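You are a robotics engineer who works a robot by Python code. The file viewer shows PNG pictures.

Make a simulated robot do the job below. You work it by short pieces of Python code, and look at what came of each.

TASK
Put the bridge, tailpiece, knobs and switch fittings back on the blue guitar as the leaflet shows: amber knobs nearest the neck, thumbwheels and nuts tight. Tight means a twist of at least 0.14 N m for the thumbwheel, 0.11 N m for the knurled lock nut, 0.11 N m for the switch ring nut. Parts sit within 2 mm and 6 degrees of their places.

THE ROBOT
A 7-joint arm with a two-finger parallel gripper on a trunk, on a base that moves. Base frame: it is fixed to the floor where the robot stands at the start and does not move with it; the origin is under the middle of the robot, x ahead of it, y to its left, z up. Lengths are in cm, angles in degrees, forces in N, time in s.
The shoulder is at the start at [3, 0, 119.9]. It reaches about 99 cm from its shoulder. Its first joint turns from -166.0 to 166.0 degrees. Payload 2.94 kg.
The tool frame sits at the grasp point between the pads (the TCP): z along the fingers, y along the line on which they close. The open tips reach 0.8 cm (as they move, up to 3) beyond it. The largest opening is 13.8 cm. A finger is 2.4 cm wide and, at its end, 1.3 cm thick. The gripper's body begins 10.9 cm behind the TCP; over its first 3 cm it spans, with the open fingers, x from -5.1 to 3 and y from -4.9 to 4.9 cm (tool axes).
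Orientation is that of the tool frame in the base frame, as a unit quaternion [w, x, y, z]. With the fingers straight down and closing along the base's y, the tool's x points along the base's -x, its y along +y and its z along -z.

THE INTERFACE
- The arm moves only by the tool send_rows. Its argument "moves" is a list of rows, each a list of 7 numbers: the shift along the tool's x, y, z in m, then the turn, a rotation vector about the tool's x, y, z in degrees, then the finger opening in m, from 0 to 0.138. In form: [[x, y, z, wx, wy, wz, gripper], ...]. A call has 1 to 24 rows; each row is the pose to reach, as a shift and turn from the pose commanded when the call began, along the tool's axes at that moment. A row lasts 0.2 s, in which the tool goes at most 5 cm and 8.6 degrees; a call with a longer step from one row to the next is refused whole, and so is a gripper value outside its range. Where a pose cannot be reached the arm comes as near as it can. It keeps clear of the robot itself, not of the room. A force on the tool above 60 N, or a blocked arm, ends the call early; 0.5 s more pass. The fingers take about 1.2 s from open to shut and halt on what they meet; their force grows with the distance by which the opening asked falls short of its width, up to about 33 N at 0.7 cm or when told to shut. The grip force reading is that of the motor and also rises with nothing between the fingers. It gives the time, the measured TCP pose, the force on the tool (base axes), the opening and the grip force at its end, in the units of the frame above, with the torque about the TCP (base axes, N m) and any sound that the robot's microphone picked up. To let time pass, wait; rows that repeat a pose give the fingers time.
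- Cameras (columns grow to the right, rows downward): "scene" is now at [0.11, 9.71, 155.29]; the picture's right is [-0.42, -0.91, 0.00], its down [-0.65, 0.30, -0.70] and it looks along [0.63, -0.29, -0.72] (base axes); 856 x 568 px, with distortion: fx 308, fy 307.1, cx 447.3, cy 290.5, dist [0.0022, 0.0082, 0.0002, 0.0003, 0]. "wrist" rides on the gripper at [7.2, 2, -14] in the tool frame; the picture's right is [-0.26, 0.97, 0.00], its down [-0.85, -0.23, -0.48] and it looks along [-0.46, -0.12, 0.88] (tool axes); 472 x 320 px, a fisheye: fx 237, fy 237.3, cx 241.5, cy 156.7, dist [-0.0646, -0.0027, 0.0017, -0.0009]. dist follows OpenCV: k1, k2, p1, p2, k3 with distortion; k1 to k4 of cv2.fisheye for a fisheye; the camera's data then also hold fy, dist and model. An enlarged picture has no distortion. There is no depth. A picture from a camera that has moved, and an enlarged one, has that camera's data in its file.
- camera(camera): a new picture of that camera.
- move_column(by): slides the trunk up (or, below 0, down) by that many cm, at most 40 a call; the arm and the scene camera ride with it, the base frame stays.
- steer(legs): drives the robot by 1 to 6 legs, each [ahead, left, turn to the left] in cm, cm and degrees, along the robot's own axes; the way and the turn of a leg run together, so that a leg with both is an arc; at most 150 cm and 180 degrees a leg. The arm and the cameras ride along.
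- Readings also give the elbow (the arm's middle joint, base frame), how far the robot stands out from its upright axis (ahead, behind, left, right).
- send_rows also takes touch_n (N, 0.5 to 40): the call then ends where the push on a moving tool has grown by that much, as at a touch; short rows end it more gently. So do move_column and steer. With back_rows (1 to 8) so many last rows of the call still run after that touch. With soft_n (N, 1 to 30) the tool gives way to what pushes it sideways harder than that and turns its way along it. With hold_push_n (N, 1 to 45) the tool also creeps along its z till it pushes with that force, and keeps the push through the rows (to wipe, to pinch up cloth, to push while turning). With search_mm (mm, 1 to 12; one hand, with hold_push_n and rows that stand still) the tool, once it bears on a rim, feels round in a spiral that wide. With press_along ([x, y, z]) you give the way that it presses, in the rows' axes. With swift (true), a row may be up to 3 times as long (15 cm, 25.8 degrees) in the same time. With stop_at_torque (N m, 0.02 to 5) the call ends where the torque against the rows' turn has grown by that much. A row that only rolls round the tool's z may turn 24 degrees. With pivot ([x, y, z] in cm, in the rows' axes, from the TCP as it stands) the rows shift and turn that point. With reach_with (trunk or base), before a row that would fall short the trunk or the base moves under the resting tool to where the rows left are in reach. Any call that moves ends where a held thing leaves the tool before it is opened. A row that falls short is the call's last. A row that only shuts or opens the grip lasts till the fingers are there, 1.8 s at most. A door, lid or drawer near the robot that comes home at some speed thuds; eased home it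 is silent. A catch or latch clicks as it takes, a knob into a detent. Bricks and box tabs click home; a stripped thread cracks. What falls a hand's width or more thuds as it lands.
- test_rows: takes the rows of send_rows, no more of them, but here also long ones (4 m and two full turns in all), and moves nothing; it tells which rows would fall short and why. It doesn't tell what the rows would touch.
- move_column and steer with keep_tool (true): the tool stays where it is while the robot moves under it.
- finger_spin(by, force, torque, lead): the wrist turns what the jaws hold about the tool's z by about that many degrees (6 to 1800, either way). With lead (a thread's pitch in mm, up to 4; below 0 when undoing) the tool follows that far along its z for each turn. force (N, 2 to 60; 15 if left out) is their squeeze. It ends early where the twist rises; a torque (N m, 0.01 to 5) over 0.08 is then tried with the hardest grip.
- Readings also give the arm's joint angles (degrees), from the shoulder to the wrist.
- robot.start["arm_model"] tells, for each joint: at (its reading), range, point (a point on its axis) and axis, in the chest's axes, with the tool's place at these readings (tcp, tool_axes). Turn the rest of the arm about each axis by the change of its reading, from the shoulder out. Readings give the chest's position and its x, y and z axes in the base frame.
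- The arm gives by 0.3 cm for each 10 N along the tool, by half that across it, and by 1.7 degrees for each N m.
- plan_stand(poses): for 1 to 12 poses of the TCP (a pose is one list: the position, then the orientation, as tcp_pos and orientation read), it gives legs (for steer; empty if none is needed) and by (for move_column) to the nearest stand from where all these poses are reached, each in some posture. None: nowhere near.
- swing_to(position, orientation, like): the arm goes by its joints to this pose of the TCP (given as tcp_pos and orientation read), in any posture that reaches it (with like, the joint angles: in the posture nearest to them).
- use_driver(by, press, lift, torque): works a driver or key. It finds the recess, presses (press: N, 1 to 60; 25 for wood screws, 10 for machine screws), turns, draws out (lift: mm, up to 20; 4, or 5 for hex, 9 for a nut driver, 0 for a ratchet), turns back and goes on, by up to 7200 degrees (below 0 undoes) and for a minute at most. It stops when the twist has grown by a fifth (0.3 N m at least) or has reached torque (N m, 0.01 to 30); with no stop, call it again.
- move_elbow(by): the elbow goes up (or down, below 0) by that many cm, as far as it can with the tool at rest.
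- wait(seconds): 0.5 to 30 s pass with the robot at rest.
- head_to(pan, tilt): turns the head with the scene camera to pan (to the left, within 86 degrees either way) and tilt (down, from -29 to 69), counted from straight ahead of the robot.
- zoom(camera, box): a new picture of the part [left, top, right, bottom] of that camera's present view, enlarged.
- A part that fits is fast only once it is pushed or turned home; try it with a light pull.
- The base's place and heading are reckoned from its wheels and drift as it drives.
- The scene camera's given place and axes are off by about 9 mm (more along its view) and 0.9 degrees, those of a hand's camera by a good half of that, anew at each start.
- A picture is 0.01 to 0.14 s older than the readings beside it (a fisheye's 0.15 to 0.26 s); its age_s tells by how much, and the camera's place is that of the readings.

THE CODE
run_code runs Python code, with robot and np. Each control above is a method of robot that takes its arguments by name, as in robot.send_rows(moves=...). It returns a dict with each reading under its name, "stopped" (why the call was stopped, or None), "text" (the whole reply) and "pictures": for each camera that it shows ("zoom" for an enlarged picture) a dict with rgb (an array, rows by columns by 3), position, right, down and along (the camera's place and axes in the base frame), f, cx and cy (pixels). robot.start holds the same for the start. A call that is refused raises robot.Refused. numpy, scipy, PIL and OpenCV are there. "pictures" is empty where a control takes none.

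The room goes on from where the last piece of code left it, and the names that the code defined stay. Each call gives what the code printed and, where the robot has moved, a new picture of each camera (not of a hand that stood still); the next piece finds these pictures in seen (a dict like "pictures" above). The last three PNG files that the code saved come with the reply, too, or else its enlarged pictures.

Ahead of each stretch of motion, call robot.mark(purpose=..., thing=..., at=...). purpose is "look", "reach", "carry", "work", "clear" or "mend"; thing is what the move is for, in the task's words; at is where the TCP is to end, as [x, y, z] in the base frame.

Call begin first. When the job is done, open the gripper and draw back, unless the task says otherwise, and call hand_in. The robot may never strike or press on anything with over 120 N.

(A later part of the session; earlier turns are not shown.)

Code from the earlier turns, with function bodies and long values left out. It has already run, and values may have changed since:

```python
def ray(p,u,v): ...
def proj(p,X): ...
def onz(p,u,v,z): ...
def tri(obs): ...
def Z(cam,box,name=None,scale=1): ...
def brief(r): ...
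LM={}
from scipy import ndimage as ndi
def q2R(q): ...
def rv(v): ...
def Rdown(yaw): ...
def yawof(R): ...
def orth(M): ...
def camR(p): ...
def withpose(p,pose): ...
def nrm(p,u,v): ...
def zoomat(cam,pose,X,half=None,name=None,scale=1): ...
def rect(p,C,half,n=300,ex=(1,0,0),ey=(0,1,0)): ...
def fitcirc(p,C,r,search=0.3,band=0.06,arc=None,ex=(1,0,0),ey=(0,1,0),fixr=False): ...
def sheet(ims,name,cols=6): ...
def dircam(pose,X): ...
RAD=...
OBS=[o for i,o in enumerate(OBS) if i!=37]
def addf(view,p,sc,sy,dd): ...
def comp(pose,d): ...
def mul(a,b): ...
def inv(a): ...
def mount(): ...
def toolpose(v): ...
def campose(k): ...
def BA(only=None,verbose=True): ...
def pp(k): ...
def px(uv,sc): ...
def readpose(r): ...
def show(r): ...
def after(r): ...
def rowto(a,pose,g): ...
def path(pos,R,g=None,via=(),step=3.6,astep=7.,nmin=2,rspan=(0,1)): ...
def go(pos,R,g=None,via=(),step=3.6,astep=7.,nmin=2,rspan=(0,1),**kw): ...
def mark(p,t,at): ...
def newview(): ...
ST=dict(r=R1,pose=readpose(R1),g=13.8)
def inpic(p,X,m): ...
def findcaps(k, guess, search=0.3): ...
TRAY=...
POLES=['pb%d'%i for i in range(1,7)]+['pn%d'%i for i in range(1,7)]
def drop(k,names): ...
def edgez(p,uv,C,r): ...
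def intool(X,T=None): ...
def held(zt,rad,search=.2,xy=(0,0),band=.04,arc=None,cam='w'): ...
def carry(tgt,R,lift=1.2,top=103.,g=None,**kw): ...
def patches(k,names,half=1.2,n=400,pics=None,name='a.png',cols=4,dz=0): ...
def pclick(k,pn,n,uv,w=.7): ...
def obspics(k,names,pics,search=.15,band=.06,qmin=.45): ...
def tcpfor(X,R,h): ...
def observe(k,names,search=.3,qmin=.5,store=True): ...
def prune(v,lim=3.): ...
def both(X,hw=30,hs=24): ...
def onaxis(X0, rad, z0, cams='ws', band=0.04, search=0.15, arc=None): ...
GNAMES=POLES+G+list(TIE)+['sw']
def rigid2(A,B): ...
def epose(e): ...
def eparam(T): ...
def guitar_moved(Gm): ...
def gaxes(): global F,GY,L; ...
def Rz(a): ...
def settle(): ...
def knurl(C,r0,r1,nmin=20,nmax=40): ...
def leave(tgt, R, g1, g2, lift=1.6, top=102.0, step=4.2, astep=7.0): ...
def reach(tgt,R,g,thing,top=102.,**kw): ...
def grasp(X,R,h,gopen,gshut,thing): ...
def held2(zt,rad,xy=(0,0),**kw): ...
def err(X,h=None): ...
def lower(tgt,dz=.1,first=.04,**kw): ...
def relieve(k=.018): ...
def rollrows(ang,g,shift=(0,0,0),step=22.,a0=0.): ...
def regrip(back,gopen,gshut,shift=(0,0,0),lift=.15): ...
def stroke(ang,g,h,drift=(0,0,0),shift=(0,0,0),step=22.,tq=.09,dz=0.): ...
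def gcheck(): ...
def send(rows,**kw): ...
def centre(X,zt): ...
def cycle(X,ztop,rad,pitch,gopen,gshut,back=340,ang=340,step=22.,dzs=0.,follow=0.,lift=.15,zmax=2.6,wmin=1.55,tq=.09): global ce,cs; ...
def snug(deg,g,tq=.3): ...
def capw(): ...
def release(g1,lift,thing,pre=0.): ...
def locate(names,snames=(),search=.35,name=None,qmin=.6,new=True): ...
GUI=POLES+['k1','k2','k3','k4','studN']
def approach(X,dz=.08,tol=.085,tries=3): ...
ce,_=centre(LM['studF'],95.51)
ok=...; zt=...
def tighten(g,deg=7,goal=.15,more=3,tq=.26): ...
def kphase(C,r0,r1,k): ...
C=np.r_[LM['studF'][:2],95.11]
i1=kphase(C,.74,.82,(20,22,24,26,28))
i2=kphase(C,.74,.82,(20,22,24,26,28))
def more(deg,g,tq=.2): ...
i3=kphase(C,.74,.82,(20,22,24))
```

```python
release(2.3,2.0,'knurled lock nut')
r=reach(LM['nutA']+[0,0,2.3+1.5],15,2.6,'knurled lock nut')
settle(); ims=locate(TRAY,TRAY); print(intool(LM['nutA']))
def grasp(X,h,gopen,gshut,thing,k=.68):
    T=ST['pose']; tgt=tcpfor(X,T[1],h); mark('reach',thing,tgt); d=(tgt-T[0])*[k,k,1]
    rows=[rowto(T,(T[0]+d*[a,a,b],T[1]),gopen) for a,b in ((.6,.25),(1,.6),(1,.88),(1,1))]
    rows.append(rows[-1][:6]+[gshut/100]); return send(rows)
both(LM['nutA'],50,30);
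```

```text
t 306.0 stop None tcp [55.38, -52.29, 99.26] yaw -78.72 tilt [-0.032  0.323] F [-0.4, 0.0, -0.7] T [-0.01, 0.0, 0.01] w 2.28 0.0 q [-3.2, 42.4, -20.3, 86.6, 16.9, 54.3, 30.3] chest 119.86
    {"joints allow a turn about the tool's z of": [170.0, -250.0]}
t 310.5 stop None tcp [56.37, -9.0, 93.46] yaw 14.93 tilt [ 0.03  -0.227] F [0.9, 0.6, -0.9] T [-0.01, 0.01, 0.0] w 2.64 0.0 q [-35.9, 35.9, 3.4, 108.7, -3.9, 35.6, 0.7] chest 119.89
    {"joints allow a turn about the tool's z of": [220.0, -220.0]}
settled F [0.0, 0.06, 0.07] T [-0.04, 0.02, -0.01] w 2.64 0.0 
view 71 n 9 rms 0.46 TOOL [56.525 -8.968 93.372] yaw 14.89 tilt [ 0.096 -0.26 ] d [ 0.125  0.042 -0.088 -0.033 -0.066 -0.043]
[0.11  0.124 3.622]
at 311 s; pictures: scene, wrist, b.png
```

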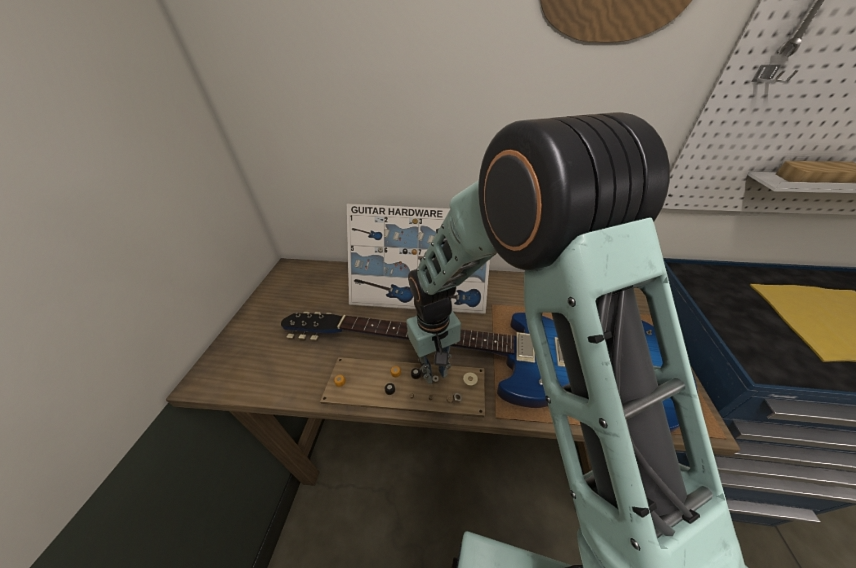

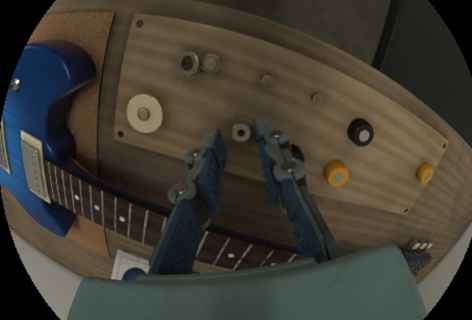

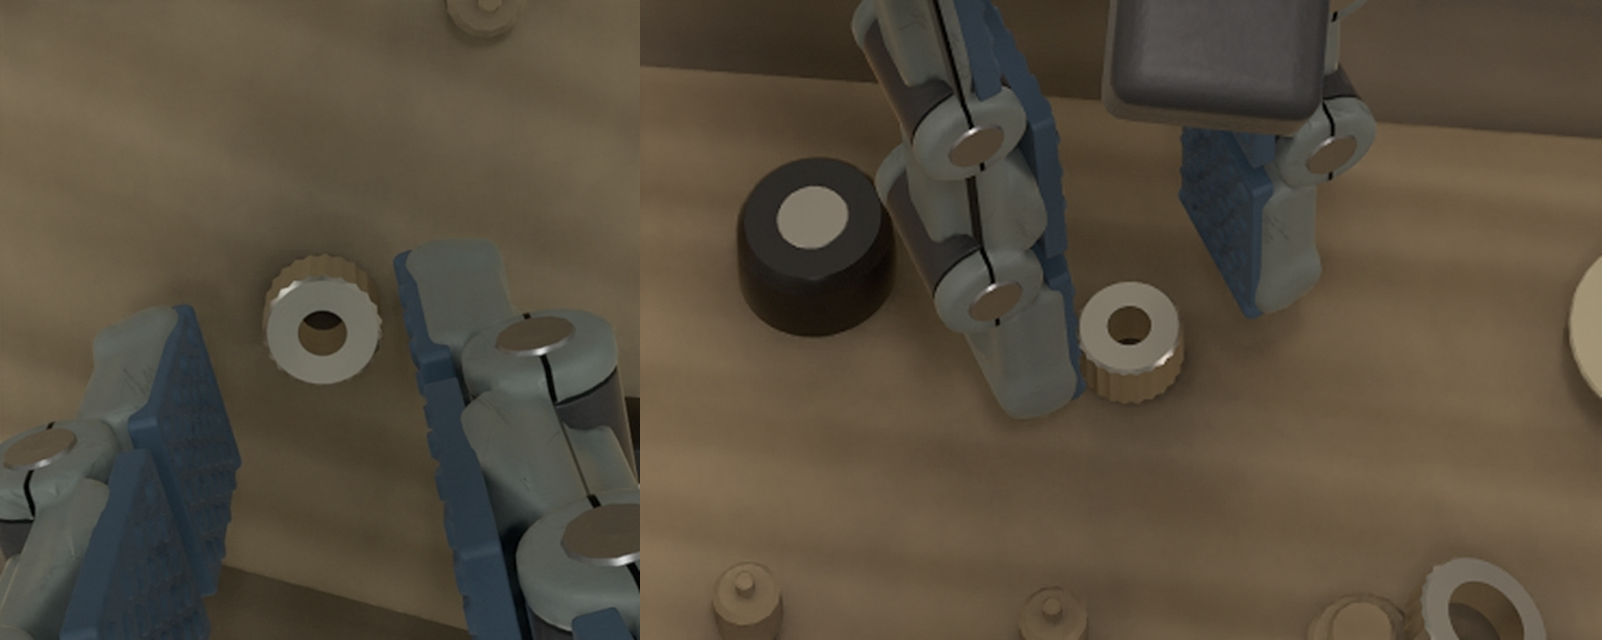

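```python
r=grasp(LM['nutA'],[0,-.005,2.3],2.6,1.05,'knurled lock nut')
TRAY.remove('nutA'); locate(TRAY); hn,_=held(intool(LM['nutA'])[2],.33)
assert 1.35<r['grip_width']<1.7 and abs(hn[0])<.25
H=hn+[0,0,.9]; R=Rdown(20)
tgt=tcpfor(LM['studN']+[0,0,.5],R,H)
mark('carry','knurled lock nut',tcpfor(np.r_[LM['studN'][:2],94.68],R,H))
r=carry(tgt,R,lift=1.6,top=102.5)
GUI=POLES+['k1','k2','k3','k4']
settle(); ims=locate(GUI,POLES+TRAY); gcheck()
h2,_=held(hn[2],.33); e=err(LM['studN'])
assert np.linalg.norm(h2-hn)<.04 and e[2]>.1
if approach(LM['studN']):
    r=lower(tcpfor(np.r_[LM['studN'][:2],94.5],ST['pose'][1],H),dz=.1,touch_n=6); settle(); locate(GUI); err(LM['studN']); held(hn[2],.33)
both(LM['studN'],50,30);
```

```text
t 313.1 stop None tcp [56.46, -8.72, 92.14] yaw 14.93 tilt [ 0.03  -0.227] F [-0.5, -0.2, 1.1] T [0.0, -0.01, 0.01] w 1.52 17.5 q [-36.2, 37.3, 3.2, 108.7, -4.1, 34.0, 1.0] chest 119.88
    {"joints allow a turn about the tool's z of": [220.0, -220.0]}
view 72 n 8 rms 0.56 TOOL [56.441 -8.823 92.169] yaw 14.91 tilt [ 0.094 -0.269] d [-0.019 -0.103  0.029 -0.042 -0.064 -0.026]
held [ 0.031 -0.023  2.42 ] world [56.42  -8.864 89.749] r 0.333 q 1.00
t 317.2 stop None tcp [47.8, -49.3, 98.82] yaw 20.17 tilt [-0.166 -0.379] F [0.5, -0.5, -0.4] T [-0.01, -0.01, 0.0] w 1.52 17.5 q [11.5, 31.0, -1.5, 105.2, 0.6, 43.8, -59.7] chest 119.89
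    {"joints allow a turn about the tool's z of": [280.0, -160.0]}
settled F [0.19, 0.15, -0.27] T [0.0, 0.0, 0.0] w 1.52 17.1 
view 73 n 14 rms 0.29 TOOL [ 47.86  -49.305  98.959] yaw 20.14 tilt [-0.158 -0.275] d [ 0.04  -0.005  0.129  0.103 -0.007 -0.013]
scene res 6 [0.001 0.001]; scene res 6 [-0.002  0.002]; scene res 9 [ 0.    -0.002]; [-0.007  0.002  0.075 -0.006 -0.007  0.   ]
held [ 0.033 -0.023  2.42 ] world [ 47.83  -49.35   96.539] r 0.336 q 0.65
offset [ 0.001 -0.076  0.47 ]
t 318.5 stop None tcp [47.79, -49.38, 98.41] yaw 20.04 tilt [-0.153  0.206] F [-0.1, 0.5, -0.7] T [-0.01, -0.03, -0.03] w 1.52 17.7 q [12.0, 31.5, -1.2, 105.2, 1.1, 43.5, -60.1] chest 119.88
    {"joints allow a turn about the tool's z of": [280.0, -160.0]}
settled F [0.04, -0.12, 0.06] T [0.01, -0.02, -0.01] w 1.52 17.5 
view 74 n 14 rms 0.26 TOOL [ 47.908 -49.244  98.517] yaw 20.13 tilt [-0.11   0.243] d [ 0.108  0.126  0.117  0.038 -0.043  0.098]
offset [0.052 0.016 0.027]
t 320.8 stop None tcp [47.78, -49.35, 97.92] yaw 20.15 tilt [-0.153  0.206] F [1.3, 0.1, 1.4] T [-0.04, -0.01, 0.01] w 1.52 17.6 q [12.0, 32.1, -1.1, 105.4, 1.0, 42.7, -60.2] chest 119.89
    {"joints allow a turn about the tool's z of": [280.0, -160.0]}
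settled F [1.0, -0.23, 0.6] T [0.0, -0.03, -0.01] w 1.52 17.7 
view 75 n 13 rms 0.21 TOOL [ 47.875 -49.264  97.957] yaw 20.19 tilt [-0.105  0.253] d [ 0.095  0.086  0.047  0.048 -0.048  0.037]
offset [ 0.018 -0.004 -0.533]
held [ 0.03  -0.014  2.42 ] world [ 47.847 -49.277  95.537] r 0.332 q 0.79
at 321 s; pictures: scene, wrist, b.png
```

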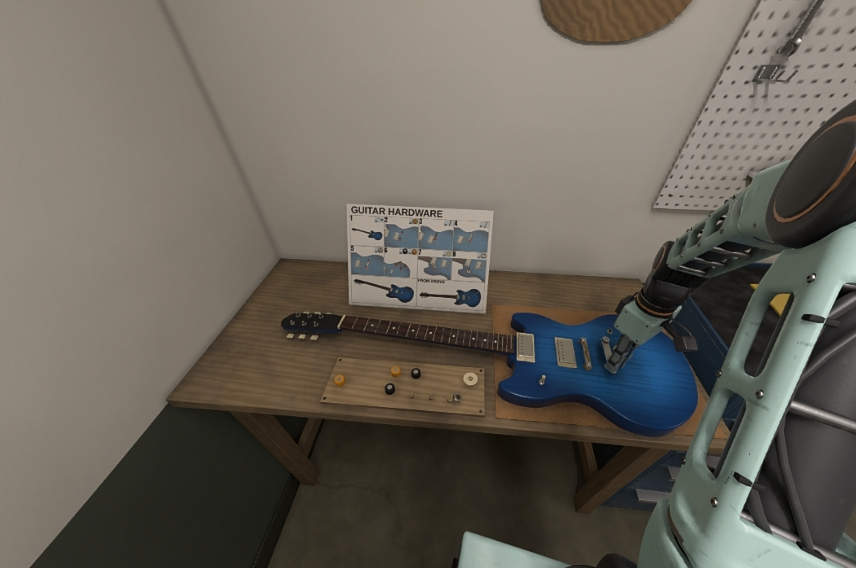

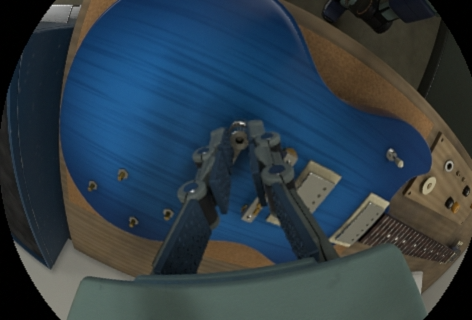

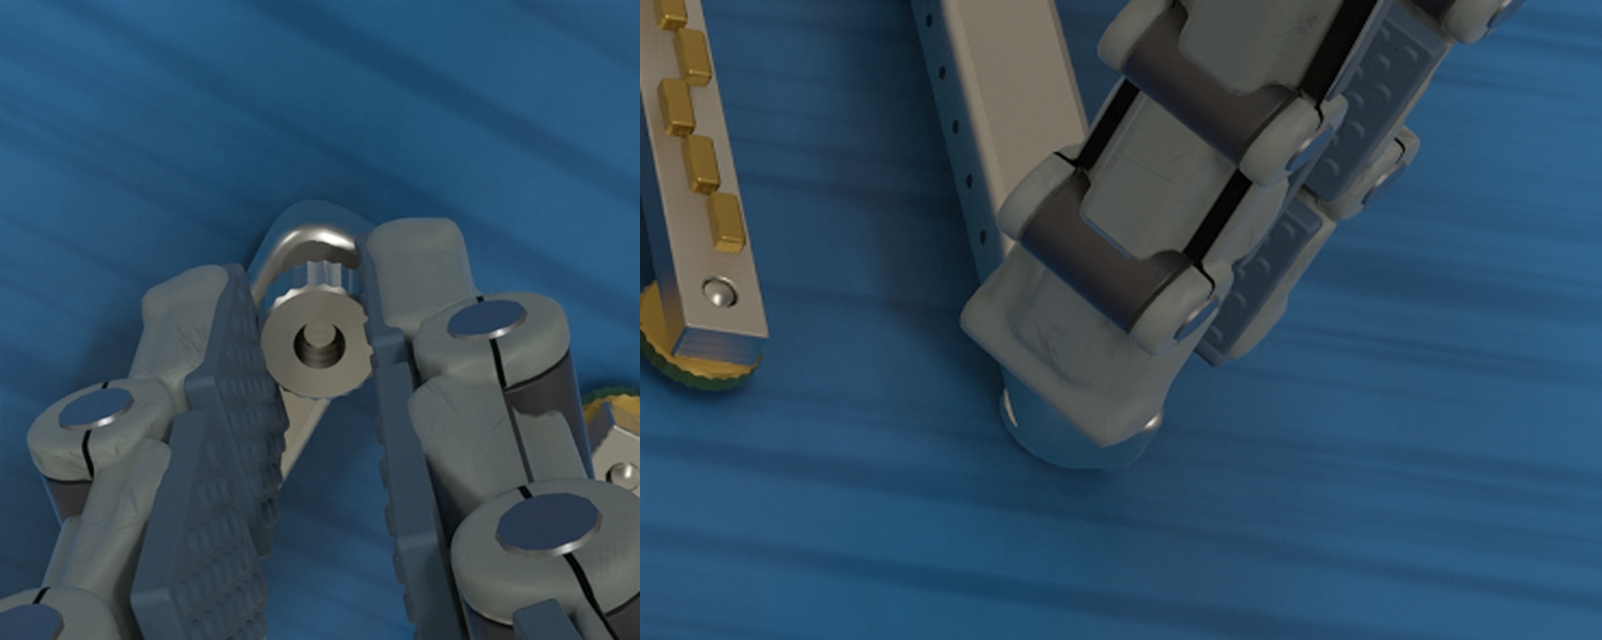

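```python
mark('work','knurled lock nut',ST['pose'][0]-[0,0,.45])
r=stroke(230,1.05,(.03,0),shift=relieve(.015)+[0,0,-.05],dz=-.065)
settle(); locate(GUI,POLES+TRAY[:4]); gcheck(); err(LM['studN'])
zt=onaxis(LM['studN'],.33,ST['pose'][0][2]-2.42,cams='w')[0]
assert not r['stopped'] and 95.4<zt<95.56
ST['c']=np.zeros(3); ce,_=centre(LM['studN'],zt); cs=ce.copy()
for i in range(4):
    ok=cycle(LM['studN'],zt,.33,.1,2.15,1.05,follow=.6,dzs=-.12 if i==0 else 0,lift=0.,zmax=2.6,wmin=1.35,step=22. if i<3 else 18.,tq=.09); zt-=.0944
    if not ok: break
print(ok,zt)
both(LM['studN'],50,30);
```

```text
t 324.1 stop None tcp [47.69, -49.3, 97.79] yaw 149.87 tilt [0.2   0.302] F [0.3, -0.5, 1.9] T [-0.02, 0.03, 0.0] w 1.49 17.4 q [-27.4, 45.6, -55.0, 105.9, 46.6, 54.3, 134.7] chest 119.8
    {"joints allow a turn about the tool's z of": [50.0, -360.0]}
settled F [0.4, 0.31, 2.76] T [-0.02, 0.01, -0.01] w 1.49 17.7 
view 76 n 12 rms 0.35 TOOL [ 47.77  -49.248  97.825] yaw 149.92 tilt [0.273 0.157] d [ 0.08   0.052  0.035 -0.005  0.008 -0.065]
scene res 6 [-0.001  0.004]; scene res 6 [-0.003 -0.001]; scene res 4 [ 0.001 -0.003]; [-0.009  0.008  0.023 -0.003  0.004  0.001]
offset [-0.004  0.043 -0.664]
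w z 95.484 side [0.014 0.013] r 0.330 q 0.82
axis in tool [0.059 0.019 2.342]
t 329.6 stop None tcp [47.84, -49.25, 97.56] yaw 130.05 tilt [-0.104  0.048] F [-0.3, -2.2, 0.7] T [-0.1, 0.1, -0.01] w 1.56 19.1 q [32.5, 34.9, 25.1, 105.5, -20.3, 44.1, -152.9] chest 119.9
    {"joints allow a turn about the tool's z of": [360.0, -50.0]}
view 77 n 12 rms 0.60 TOOL [ 47.912 -49.32   97.529] yaw 129.95 tilt [-0.065 -0.123] d [ 0.072 -0.07  -0.031 -0.172 -0.039 -0.095]
axis in tool [-0.088  0.044  2.046]
t 334.0 stop None tcp [47.86, -49.33, 97.46] yaw 150.09 tilt [0.03  0.111] F [-1.9, -2.2, 0.1] T [-0.01, 0.01, -0.03] w 1.56 18.7 q [-27.5, 46.5, -55.2, 105.5, 47.3, 54.4, 134.2] chest 119.86
    {"joints allow a turn about the tool's z of": [50.0, -360.0]}
settled F [-2.94, -1.77, -0.03] T [-0.04, 0.05, 0.01] w 1.56 19.0 
view 78 n 12 rms 0.25 TOOL [ 47.933 -49.329  97.477] yaw 150.16 tilt [0.023 0.163] d [ 0.073  0.001  0.007 -0.059  0.036  0.071]
scene res 6 [0.001 0.001]; scene res 4 [-0.    -0.001]; [-0.004 -0.011  0.054 -0.008 -0.007 -0.014]
axis in tool [-0.113  0.025  2.087]
w z 95.396 side [0.01 0.01] r 0.330 q 0.92
t 339.4 stop None tcp [47.97, -49.28, 97.67] yaw 130.20 tilt [0.152 0.056] F [1.3, 2.5, -0.9] T [0.05, 0.01, 0.0] w 1.5 19.8 q [32.2, 34.6, 24.5, 105.6, -19.6, 44.0, -153.7] chest 119.83
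    {"joints allow a turn about the tool's z of": [360.0, -50.0]}
view 79 n 12 rms 0.28 TOOL [ 47.854 -49.34   97.616] yaw 130.17 tilt [0.097 0.018] d [-0.116 -0.06  -0.054 -0.038  0.055 -0.027]
axis in tool [-0.066 -0.006  2.226]
t 343.2 stop None tcp [47.97, -49.26, 97.62] yaw 149.87 tilt [0.251 0.051] F [2.4, 1.7, 0.6] T [0.04, -0.05, 0.03] w 1.5 19.0 q [-27.6, 46.3, -55.3, 105.8, 47.4, 54.1, 134.2] chest 119.81
    {"joints allow a turn about the tool's z of": [50.0, -360.0]}
settled F [1.78, 2.52, 0.02] T [0.1, -0.08, 0.03] w 1.5 18.1 
view 80 n 12 rms 0.17 TOOL [ 47.875 -49.306  97.525] yaw 149.92 tilt [ 0.186 -0.02 ] d [-0.095 -0.046 -0.095 -0.071  0.065  0.047]
scene res 6 [-0.002  0.001]; scene res 4 [ 0.002 -0.   ]; [ 0.007  0.006 -0.001 -0.002 -0.006  0.01 ]
axis in tool [-0.061  0.014  2.23 ]
w z 95.319 side [0.007 0.007] r 0.331 q 1.00
t 348.9 stop None tcp [47.84, -49.18, 97.52] yaw 129.95 tilt [-0.152 -0.055] F [0.5, 0.6, 0.6] T [-0.02, -0.01, -0.01] w 1.54 19.4 q [31.8, 34.4, 24.2, 106.1, -19.7, 43.7, -153.2] chest 119.88
    {"joints allow a turn about the tool's z of": [360.0, -50.0]}
view 81 n 12 rms 0.30 TOOL [ 47.738 -49.166  97.554] yaw 130.00 tilt [-0.135 -0.033] d [-0.102  0.014  0.034  0.022 -0.017  0.053]
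axis in tool [0.146 0.01  2.259]
t 352.7 stop None tcp [47.8, -49.24, 97.39] yaw 150.20 tilt [ 0.244 -0.421] F [2.4, -2.3, 0.8] T [-0.05, -0.09, 0.02] w 1.46 18.2 q [-27.7, 45.9, -55.0, 106.5, 47.2, 53.3, 134.0] chest 119.86
    {"joints allow a turn about the tool's z of": [50.0, -360.0]}
settled F [1.81, -1.97, -0.07] T [-0.01, -0.03, -0.01] w 1.46 18.1 
view 82 n 12 rms 0.18 TOOL [ 47.75  -49.239  97.489] yaw 150.15 tilt [ 0.274 -0.325] d [-0.05   0.001  0.109  0.096 -0.03  -0.048]
scene res 6 [-0.001  0.002]; scene res 4 [ 0.    -0.001]; [ 0.002 -0.006  0.045 -0.007 -0.011 -0.007]
axis in tool [0.071 0.    2.29 ]
w z 95.236 side [-0.002 -0.002] r 0.332 q 1.00
t 358.0 stop None tcp [47.85, -49.24, 97.39] yaw 130.20 tilt [-0.104  0.048] F [0.9, 2.4, -0.1] T [0.04, -0.05, -0.02] w 1.57 19.5 q [31.6, 34.6, 23.9, 105.8, -19.6, 43.8, -153.5] chest 119.85
    {"joints allow a turn about the tool's z of": [360.0, -50.0]}
view 83 n 12 rms 0.27 TOOL [ 47.793 -49.215  97.427] yaw 130.19 tilt [-0.135  0.019] d [-0.057  0.025  0.037 -0.029  0.031 -0.009]
axis in tool [0.074 0.022 2.227]
t 361.3 stop stopped in row 14: the torque grew by the amount asked; the commanded pose is now the measured one tcp [47.87, -49.46, 97.37] yaw -89.03 tilt [0.241 0.245] F [1.9, 0.7, 0.5] T [-0.01, -0.02, 0.02] w 1.49 18.1 q [-9.4, 35.9, -29.1, 105.7, 24.6, 44.6, 29.9] chest 119.93
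    {"joints allow a turn about the tool's z of": [170.0, -270.0], 'stopped in row 14': 'the torque grew by the amount asked; the commanded pose is now the measured one'}
settled F [0.51, 0.01, 0.21] T [0.03, 0.04, 0.02] w 1.49 18.0 
view 84 n 10 rms 0.27 TOOL [ 47.831 -49.391  97.39 ] yaw -89.16 tilt [0.371 0.091] d [-0.039  0.069  0.02   0.007  0.033  0.028]
scene res 6 [-0.  0.]; scene res 6 [-0.001  0.001]; scene res 4 [ 0.001 -0.   ]; [-0.001  0.001  0.003 -0.004  0.001  0.001]
False 95.10607014387494
at 362 s; pictures: scene, wrist, a.png, b.png
```

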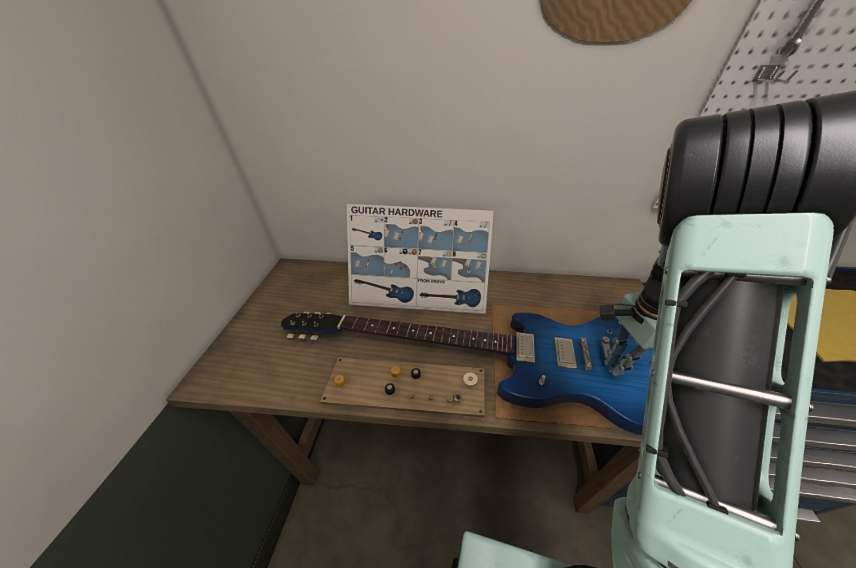

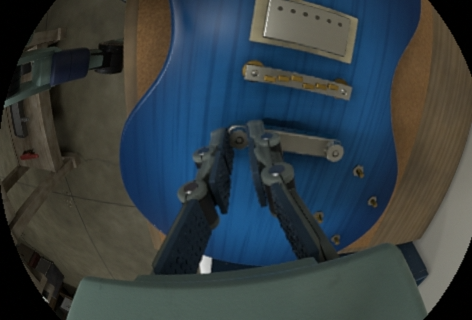

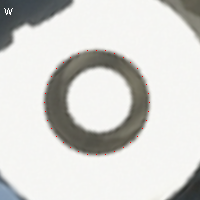

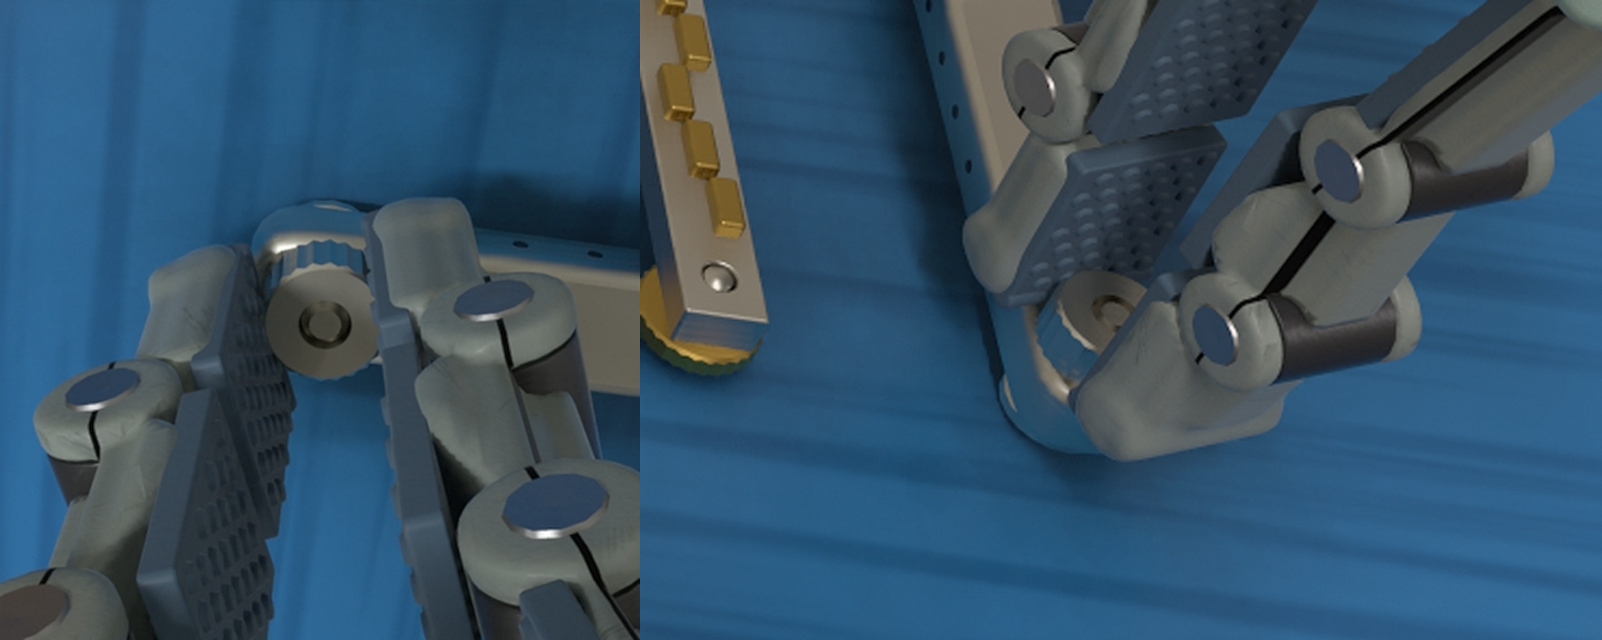

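```python
C=np.r_[LM['studN'][:2],95.11]; i1=kphase(C,.74,.82,(20,22))
t,st=tighten(.7,deg=9,tq=.22); locate(GUI); i2=kphase(C,.74,.82,(20,22)); capw()
onaxis(LM['studN'],.33,95.17,cams='w'); onaxis(LM['studF'],.33,95.17,cams='w')
sheet([('before',i1),('after',i2)],'a.png')
```

```text
knurl {20: (3.21, 28), 22: (-8.03, 12)}
t 365.1 stop None tcp [47.86, -49.46, 97.36] yaw -98.03 tilt [0.184 0.312] F [-0.7, -0.8, -0.4] T [0.0, 0.0, 0.18] w 1.49 33.1 q [-11.0, 36.5, -31.2, 105.6, 26.1, 45.1, 37.7] chest 119.93
    {"joints allow a turn about the tool's z of": [160.0, -280.0]}
settled F [-0.17, -0.4, 0.01] T [-0.03, 0.07, 0.08] w 1.49 32.1 
twist [0.18, 0.08]
view 85 n 7 rms 0.36 TOOL [ 47.816 -49.406  97.404] yaw -98.13 tilt [0.159 0.123] d [-0.044  0.054  0.044 -0.027  0.014  0.054]
knurl {20: (-4.5, 26), 22: (0.36, 29)}
cap span 4.178 z -0.7782833977318782 -0.772142295454042
w z 95.153 side [ 0.001 -0.001] r 0.333 q 0.86
w z 95.177 side [-0.003 -0.001] r 0.333 q 1.00
at 366 s; pictures: scene, wrist, a.png
```

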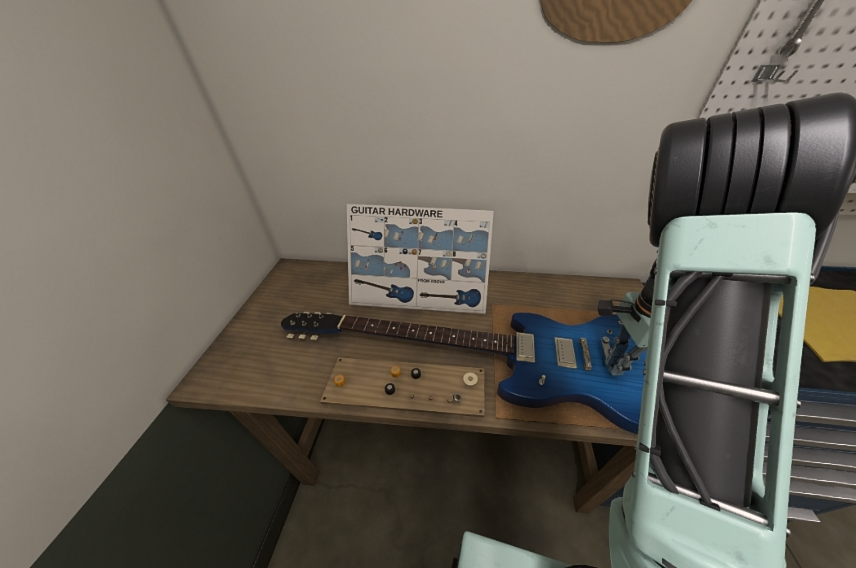

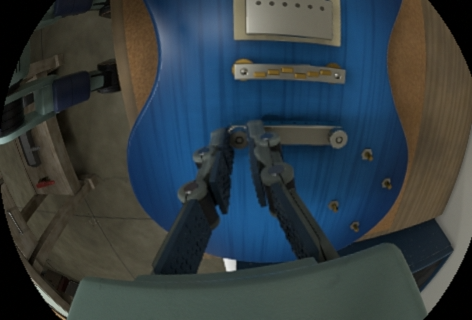

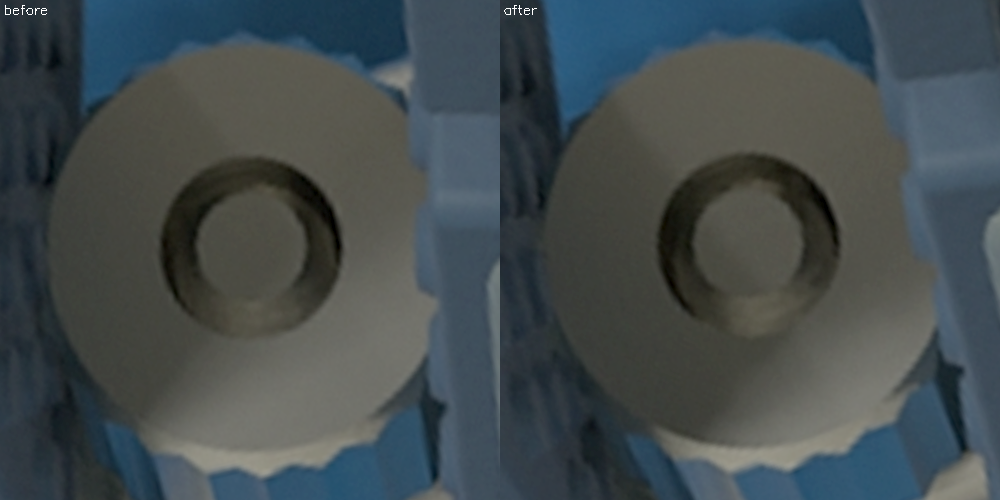

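```python
print(more(8,.7,tq=.22)); locate(GUI); i3=kphase(C,.74,.82,(20,22)); capw()
sheet([('before',i2),('after',i3)],'a.png')
```

```text
t 368.3 stop None tcp [47.85, -49.43, 97.37] yaw -106.01 tilt [0.091 0.069] F [-1.4, -0.1, -0.3] T [-0.04, 0.01, 0.09] w 1.52 32.4 q [-12.4, 36.8, -33.0, 105.8, 27.6, 45.5, 44.5] chest 119.93
    {"joints allow a turn about the tool's z of": [150.0, -290.0]}
settled F [-0.37, 0.15, 0.35] T [-0.06, -0.01, 0.13] w 1.52 33.1 
twist [0.09, 0.13]
(np.float64(0.11), None)
Traceback (most recent call last):
  File "code76", line 2, in <module>
    print(more(8,.7,tq=.22)); locate(GUI); i3=kphase(C,.74,.82,(20,22)); capw()
                              ~~~~~~^^^^^
  File "code57", line 4, in locate
    ims=_locate(names,snames,search,name,qmin,new)
ValueError: incompatible dimensions for cross product
(dimension must be 2 or 3)
at 369 s; pictures: scene, wrist
```

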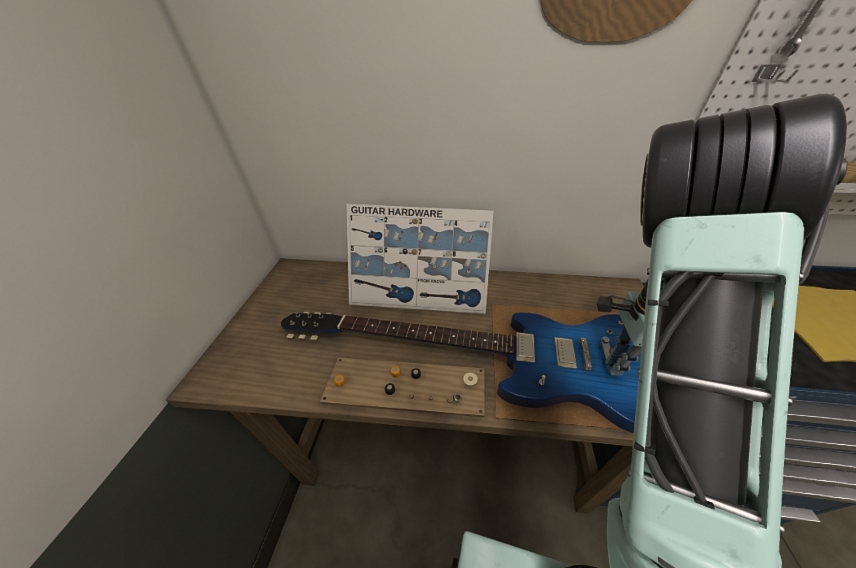

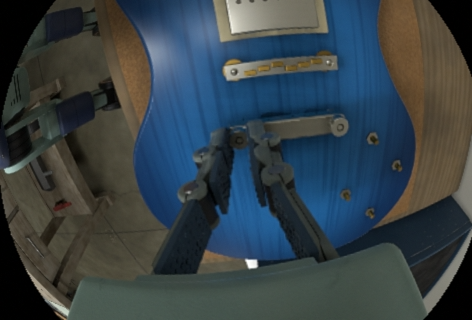

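```python
_prune=prune
def prune(v,lim=3.):
    return _prune(v,lim) if any(o[0][1:]==v for o in OBS) else -1
LM['lnF']=np.r_[LM['studF'][:2],95.17]; LM['lnN']=np.r_[LM['studN'][:2],95.17]; RAD.update(lnF=.333,lnN=.333); GNAMES+=['lnF','lnN']
GUI=POLES+['lnF','lnN','k1','k2','k3','k4']
locate(GUI,new=False); i3=kphase(C,.74,.82,(20,22)); capw()
sheet([('before',i2),('after',i3)],'a.png')
```

```text
view 86 n 6 rms 0.31 TOOL [ 47.808 -49.38   97.416] yaw -106.05 tilt [0.094 0.08 ] d [-0.042  0.05   0.046  0.011 -0.002  0.054]
knurl {20: (8.48, 20), 22: (-3.56, 55)}
cap span 4.186 z -0.7783619249587903 -0.772637605901887
at 369 s; pictures: a.png
```

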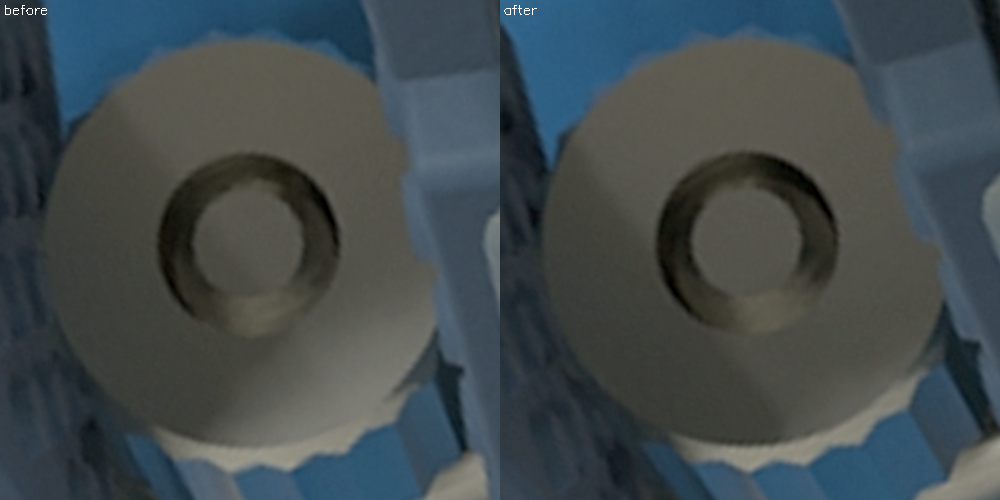

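```python
r=send([[0,0,0,0,0,a,.007] for a in (.8,1.6,2.4,3.2)],stop_at_torque=.22); settle()
locate(GUI); i4=kphase(C,.74,.82,(20,22)); capw()
sheet([('before',i3),('after',i4)],'a.png')
v=ST['v']; zoomat('wrist',campose('w'+v),LM['k3'],25,'b.png',2); zoomat('scene',campose('s'+v),LM['amberB']+[-1,-1,0],24,'c.png',1.3);
```

```text
t 370.2 stop None tcp [47.84, -49.45, 97.37] yaw -108.71 tilt [0.119 0.227] F [-1.8, 1.1, 0.4] T [0.01, 0.0, 0.23] w 1.52 32.7 q [-12.6, 37.1, -33.5, 105.7, 28.2, 45.7, 46.6] chest 119.93
    {"joints allow a turn about the tool's z of": [150.0, -290.0]}
settled F [-0.97, 0.83, 0.47] T [-0.03, 0.01, 0.14] w 1.52 32.9 
view 87 n 6 rms 0.45 TOOL [ 47.792 -49.399  97.412] yaw -108.81 tilt [0.221 0.215] d [-0.038  0.051  0.042  0.014  0.058  0.152]
knurl {20: (-7.58, 33), 22: (-3.78, 65)}
cap span 4.186 z -0.7792897259186483 -0.7726734354159779
at 371 s; pictures: scene, wrist, a.png, b.png, c.png
```

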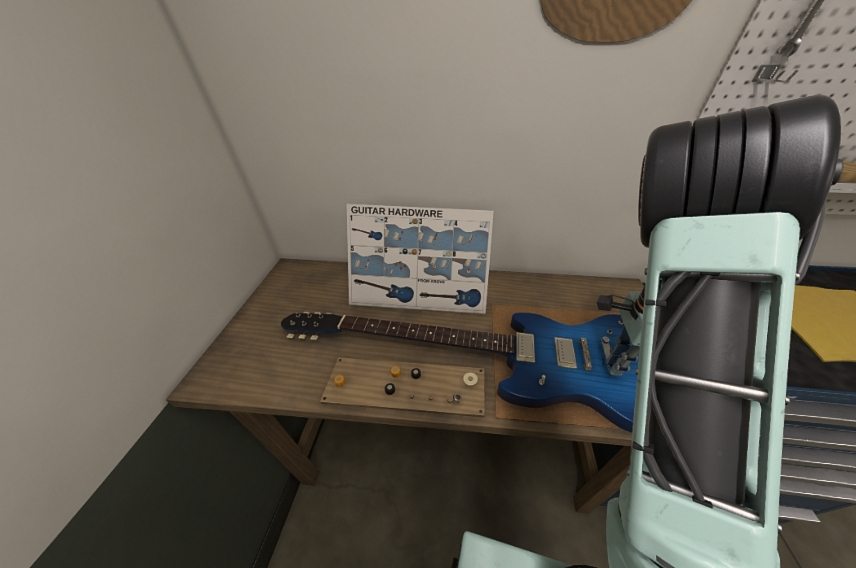

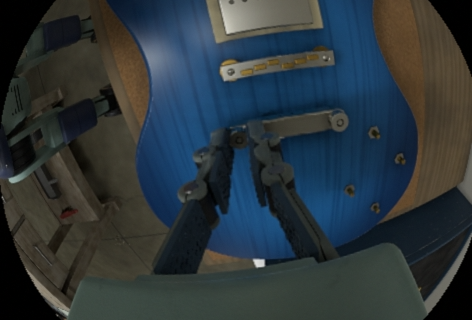

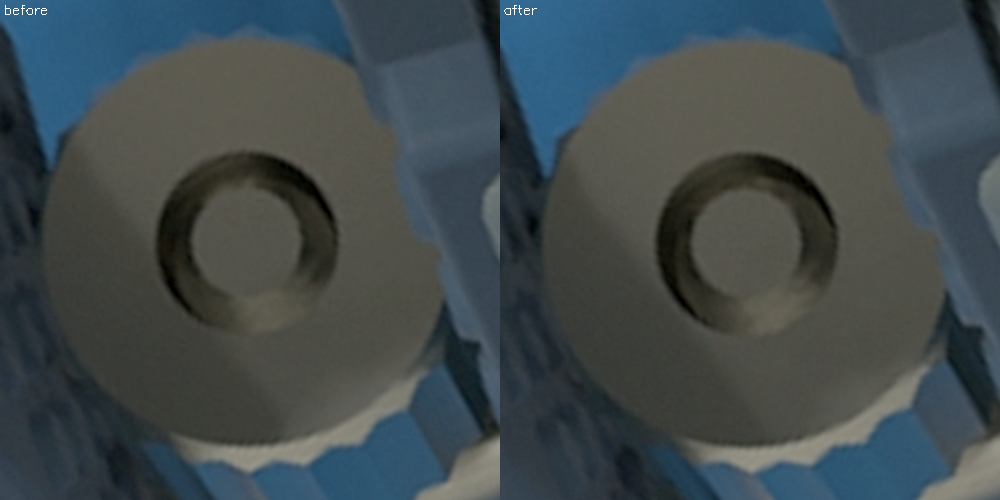

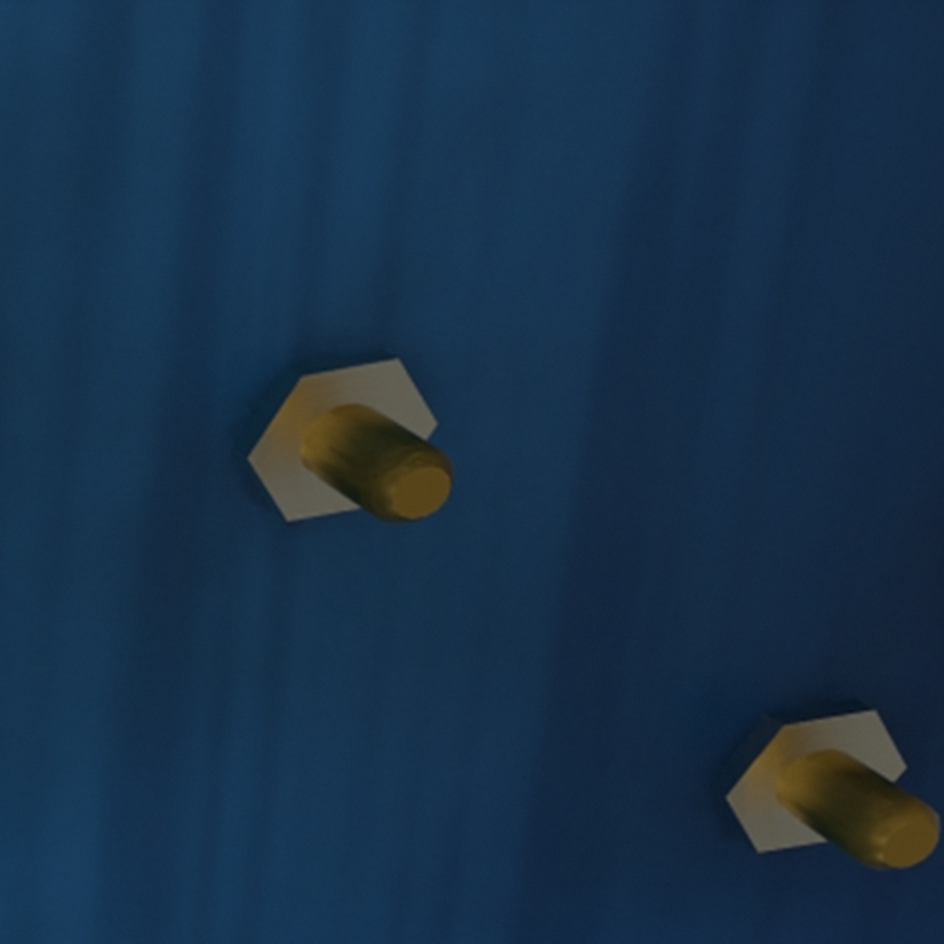

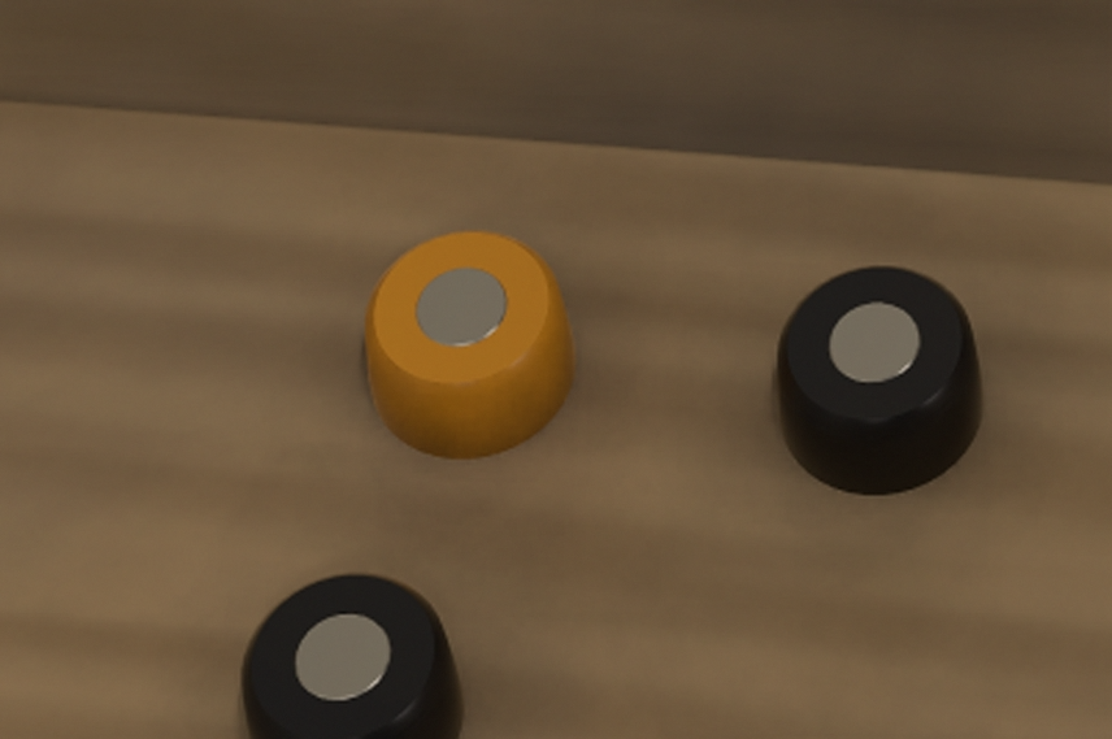

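```python
src=open('lib6.py').read().replace("if np.hypot(*d[:2])/-d[2]<.55: continue","if np.hypot(*d[:2])/-d[2]<.55: arc=None"); open('lib6.py','w').write(src)
exec(src[:src.index('def prune')])
release(2.4,2.0,'knurled lock nut')
r=reach(LM['amberB']+[0,0,1.98+1.9],-20,3.4,'amber knob')
settle(); ims=locate(TRAY,TRAY); print(intool(LM['amberB']))
print('bottom r',fitcirc(zoomat('scene',campose('s'+ST['v']),LM['amberA'],40),np.r_[LM['amberA'][:2],88.86],1.25,.03,.08,arc=[(150,250)])[:3],LM['amberA'])
both(LM['amberB'],50,30);
```

```text
t 372.6 stop None tcp [47.71, -49.46, 99.31] yaw -109.38 tilt [0.121 0.226] F [-0.3, 0.0, 0.1] T [-0.03, -0.01, 0.01] w 2.39 0.2 q [-13.7, 35.0, -35.0, 105.3, 26.7, 48.1, 48.6] chest 119.93
    {"joints allow a turn about the tool's z of": [150.0, -290.0]}
t 376.9 stop None tcp [60.71, 0.47, 94.01] yaw -20.28 tilt [0.153 0.206] F [0.1, -0.2, -0.6] T [-0.02, -0.01, 0.01] w 3.3 0.1 q [-54.1, 43.0, -9.5, 93.5, 9.4, 44.2, 34.4] chest 119.94
    {"joints allow a turn about the tool's z of": [170.0, -250.0]}
settled F [-0.03, 0.05, -0.47] T [-0.03, -0.02, -0.01] w 3.3 0.1 
view 88 n 9 rms 0.43 TOOL [60.698  0.419 94.123] yaw -20.23 tilt [0.208 0.128] d [-0.012 -0.041  0.063 -0.17   0.078  0.054]
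[ 0.248 -0.1    3.903]
bottom r (array([60.67 , 13.866, 88.86 ]), np.float64(1.2534581503809834), 1.0) [60.673 13.863 90.217]
at 377 s; pictures: scene, wrist, b.png
```

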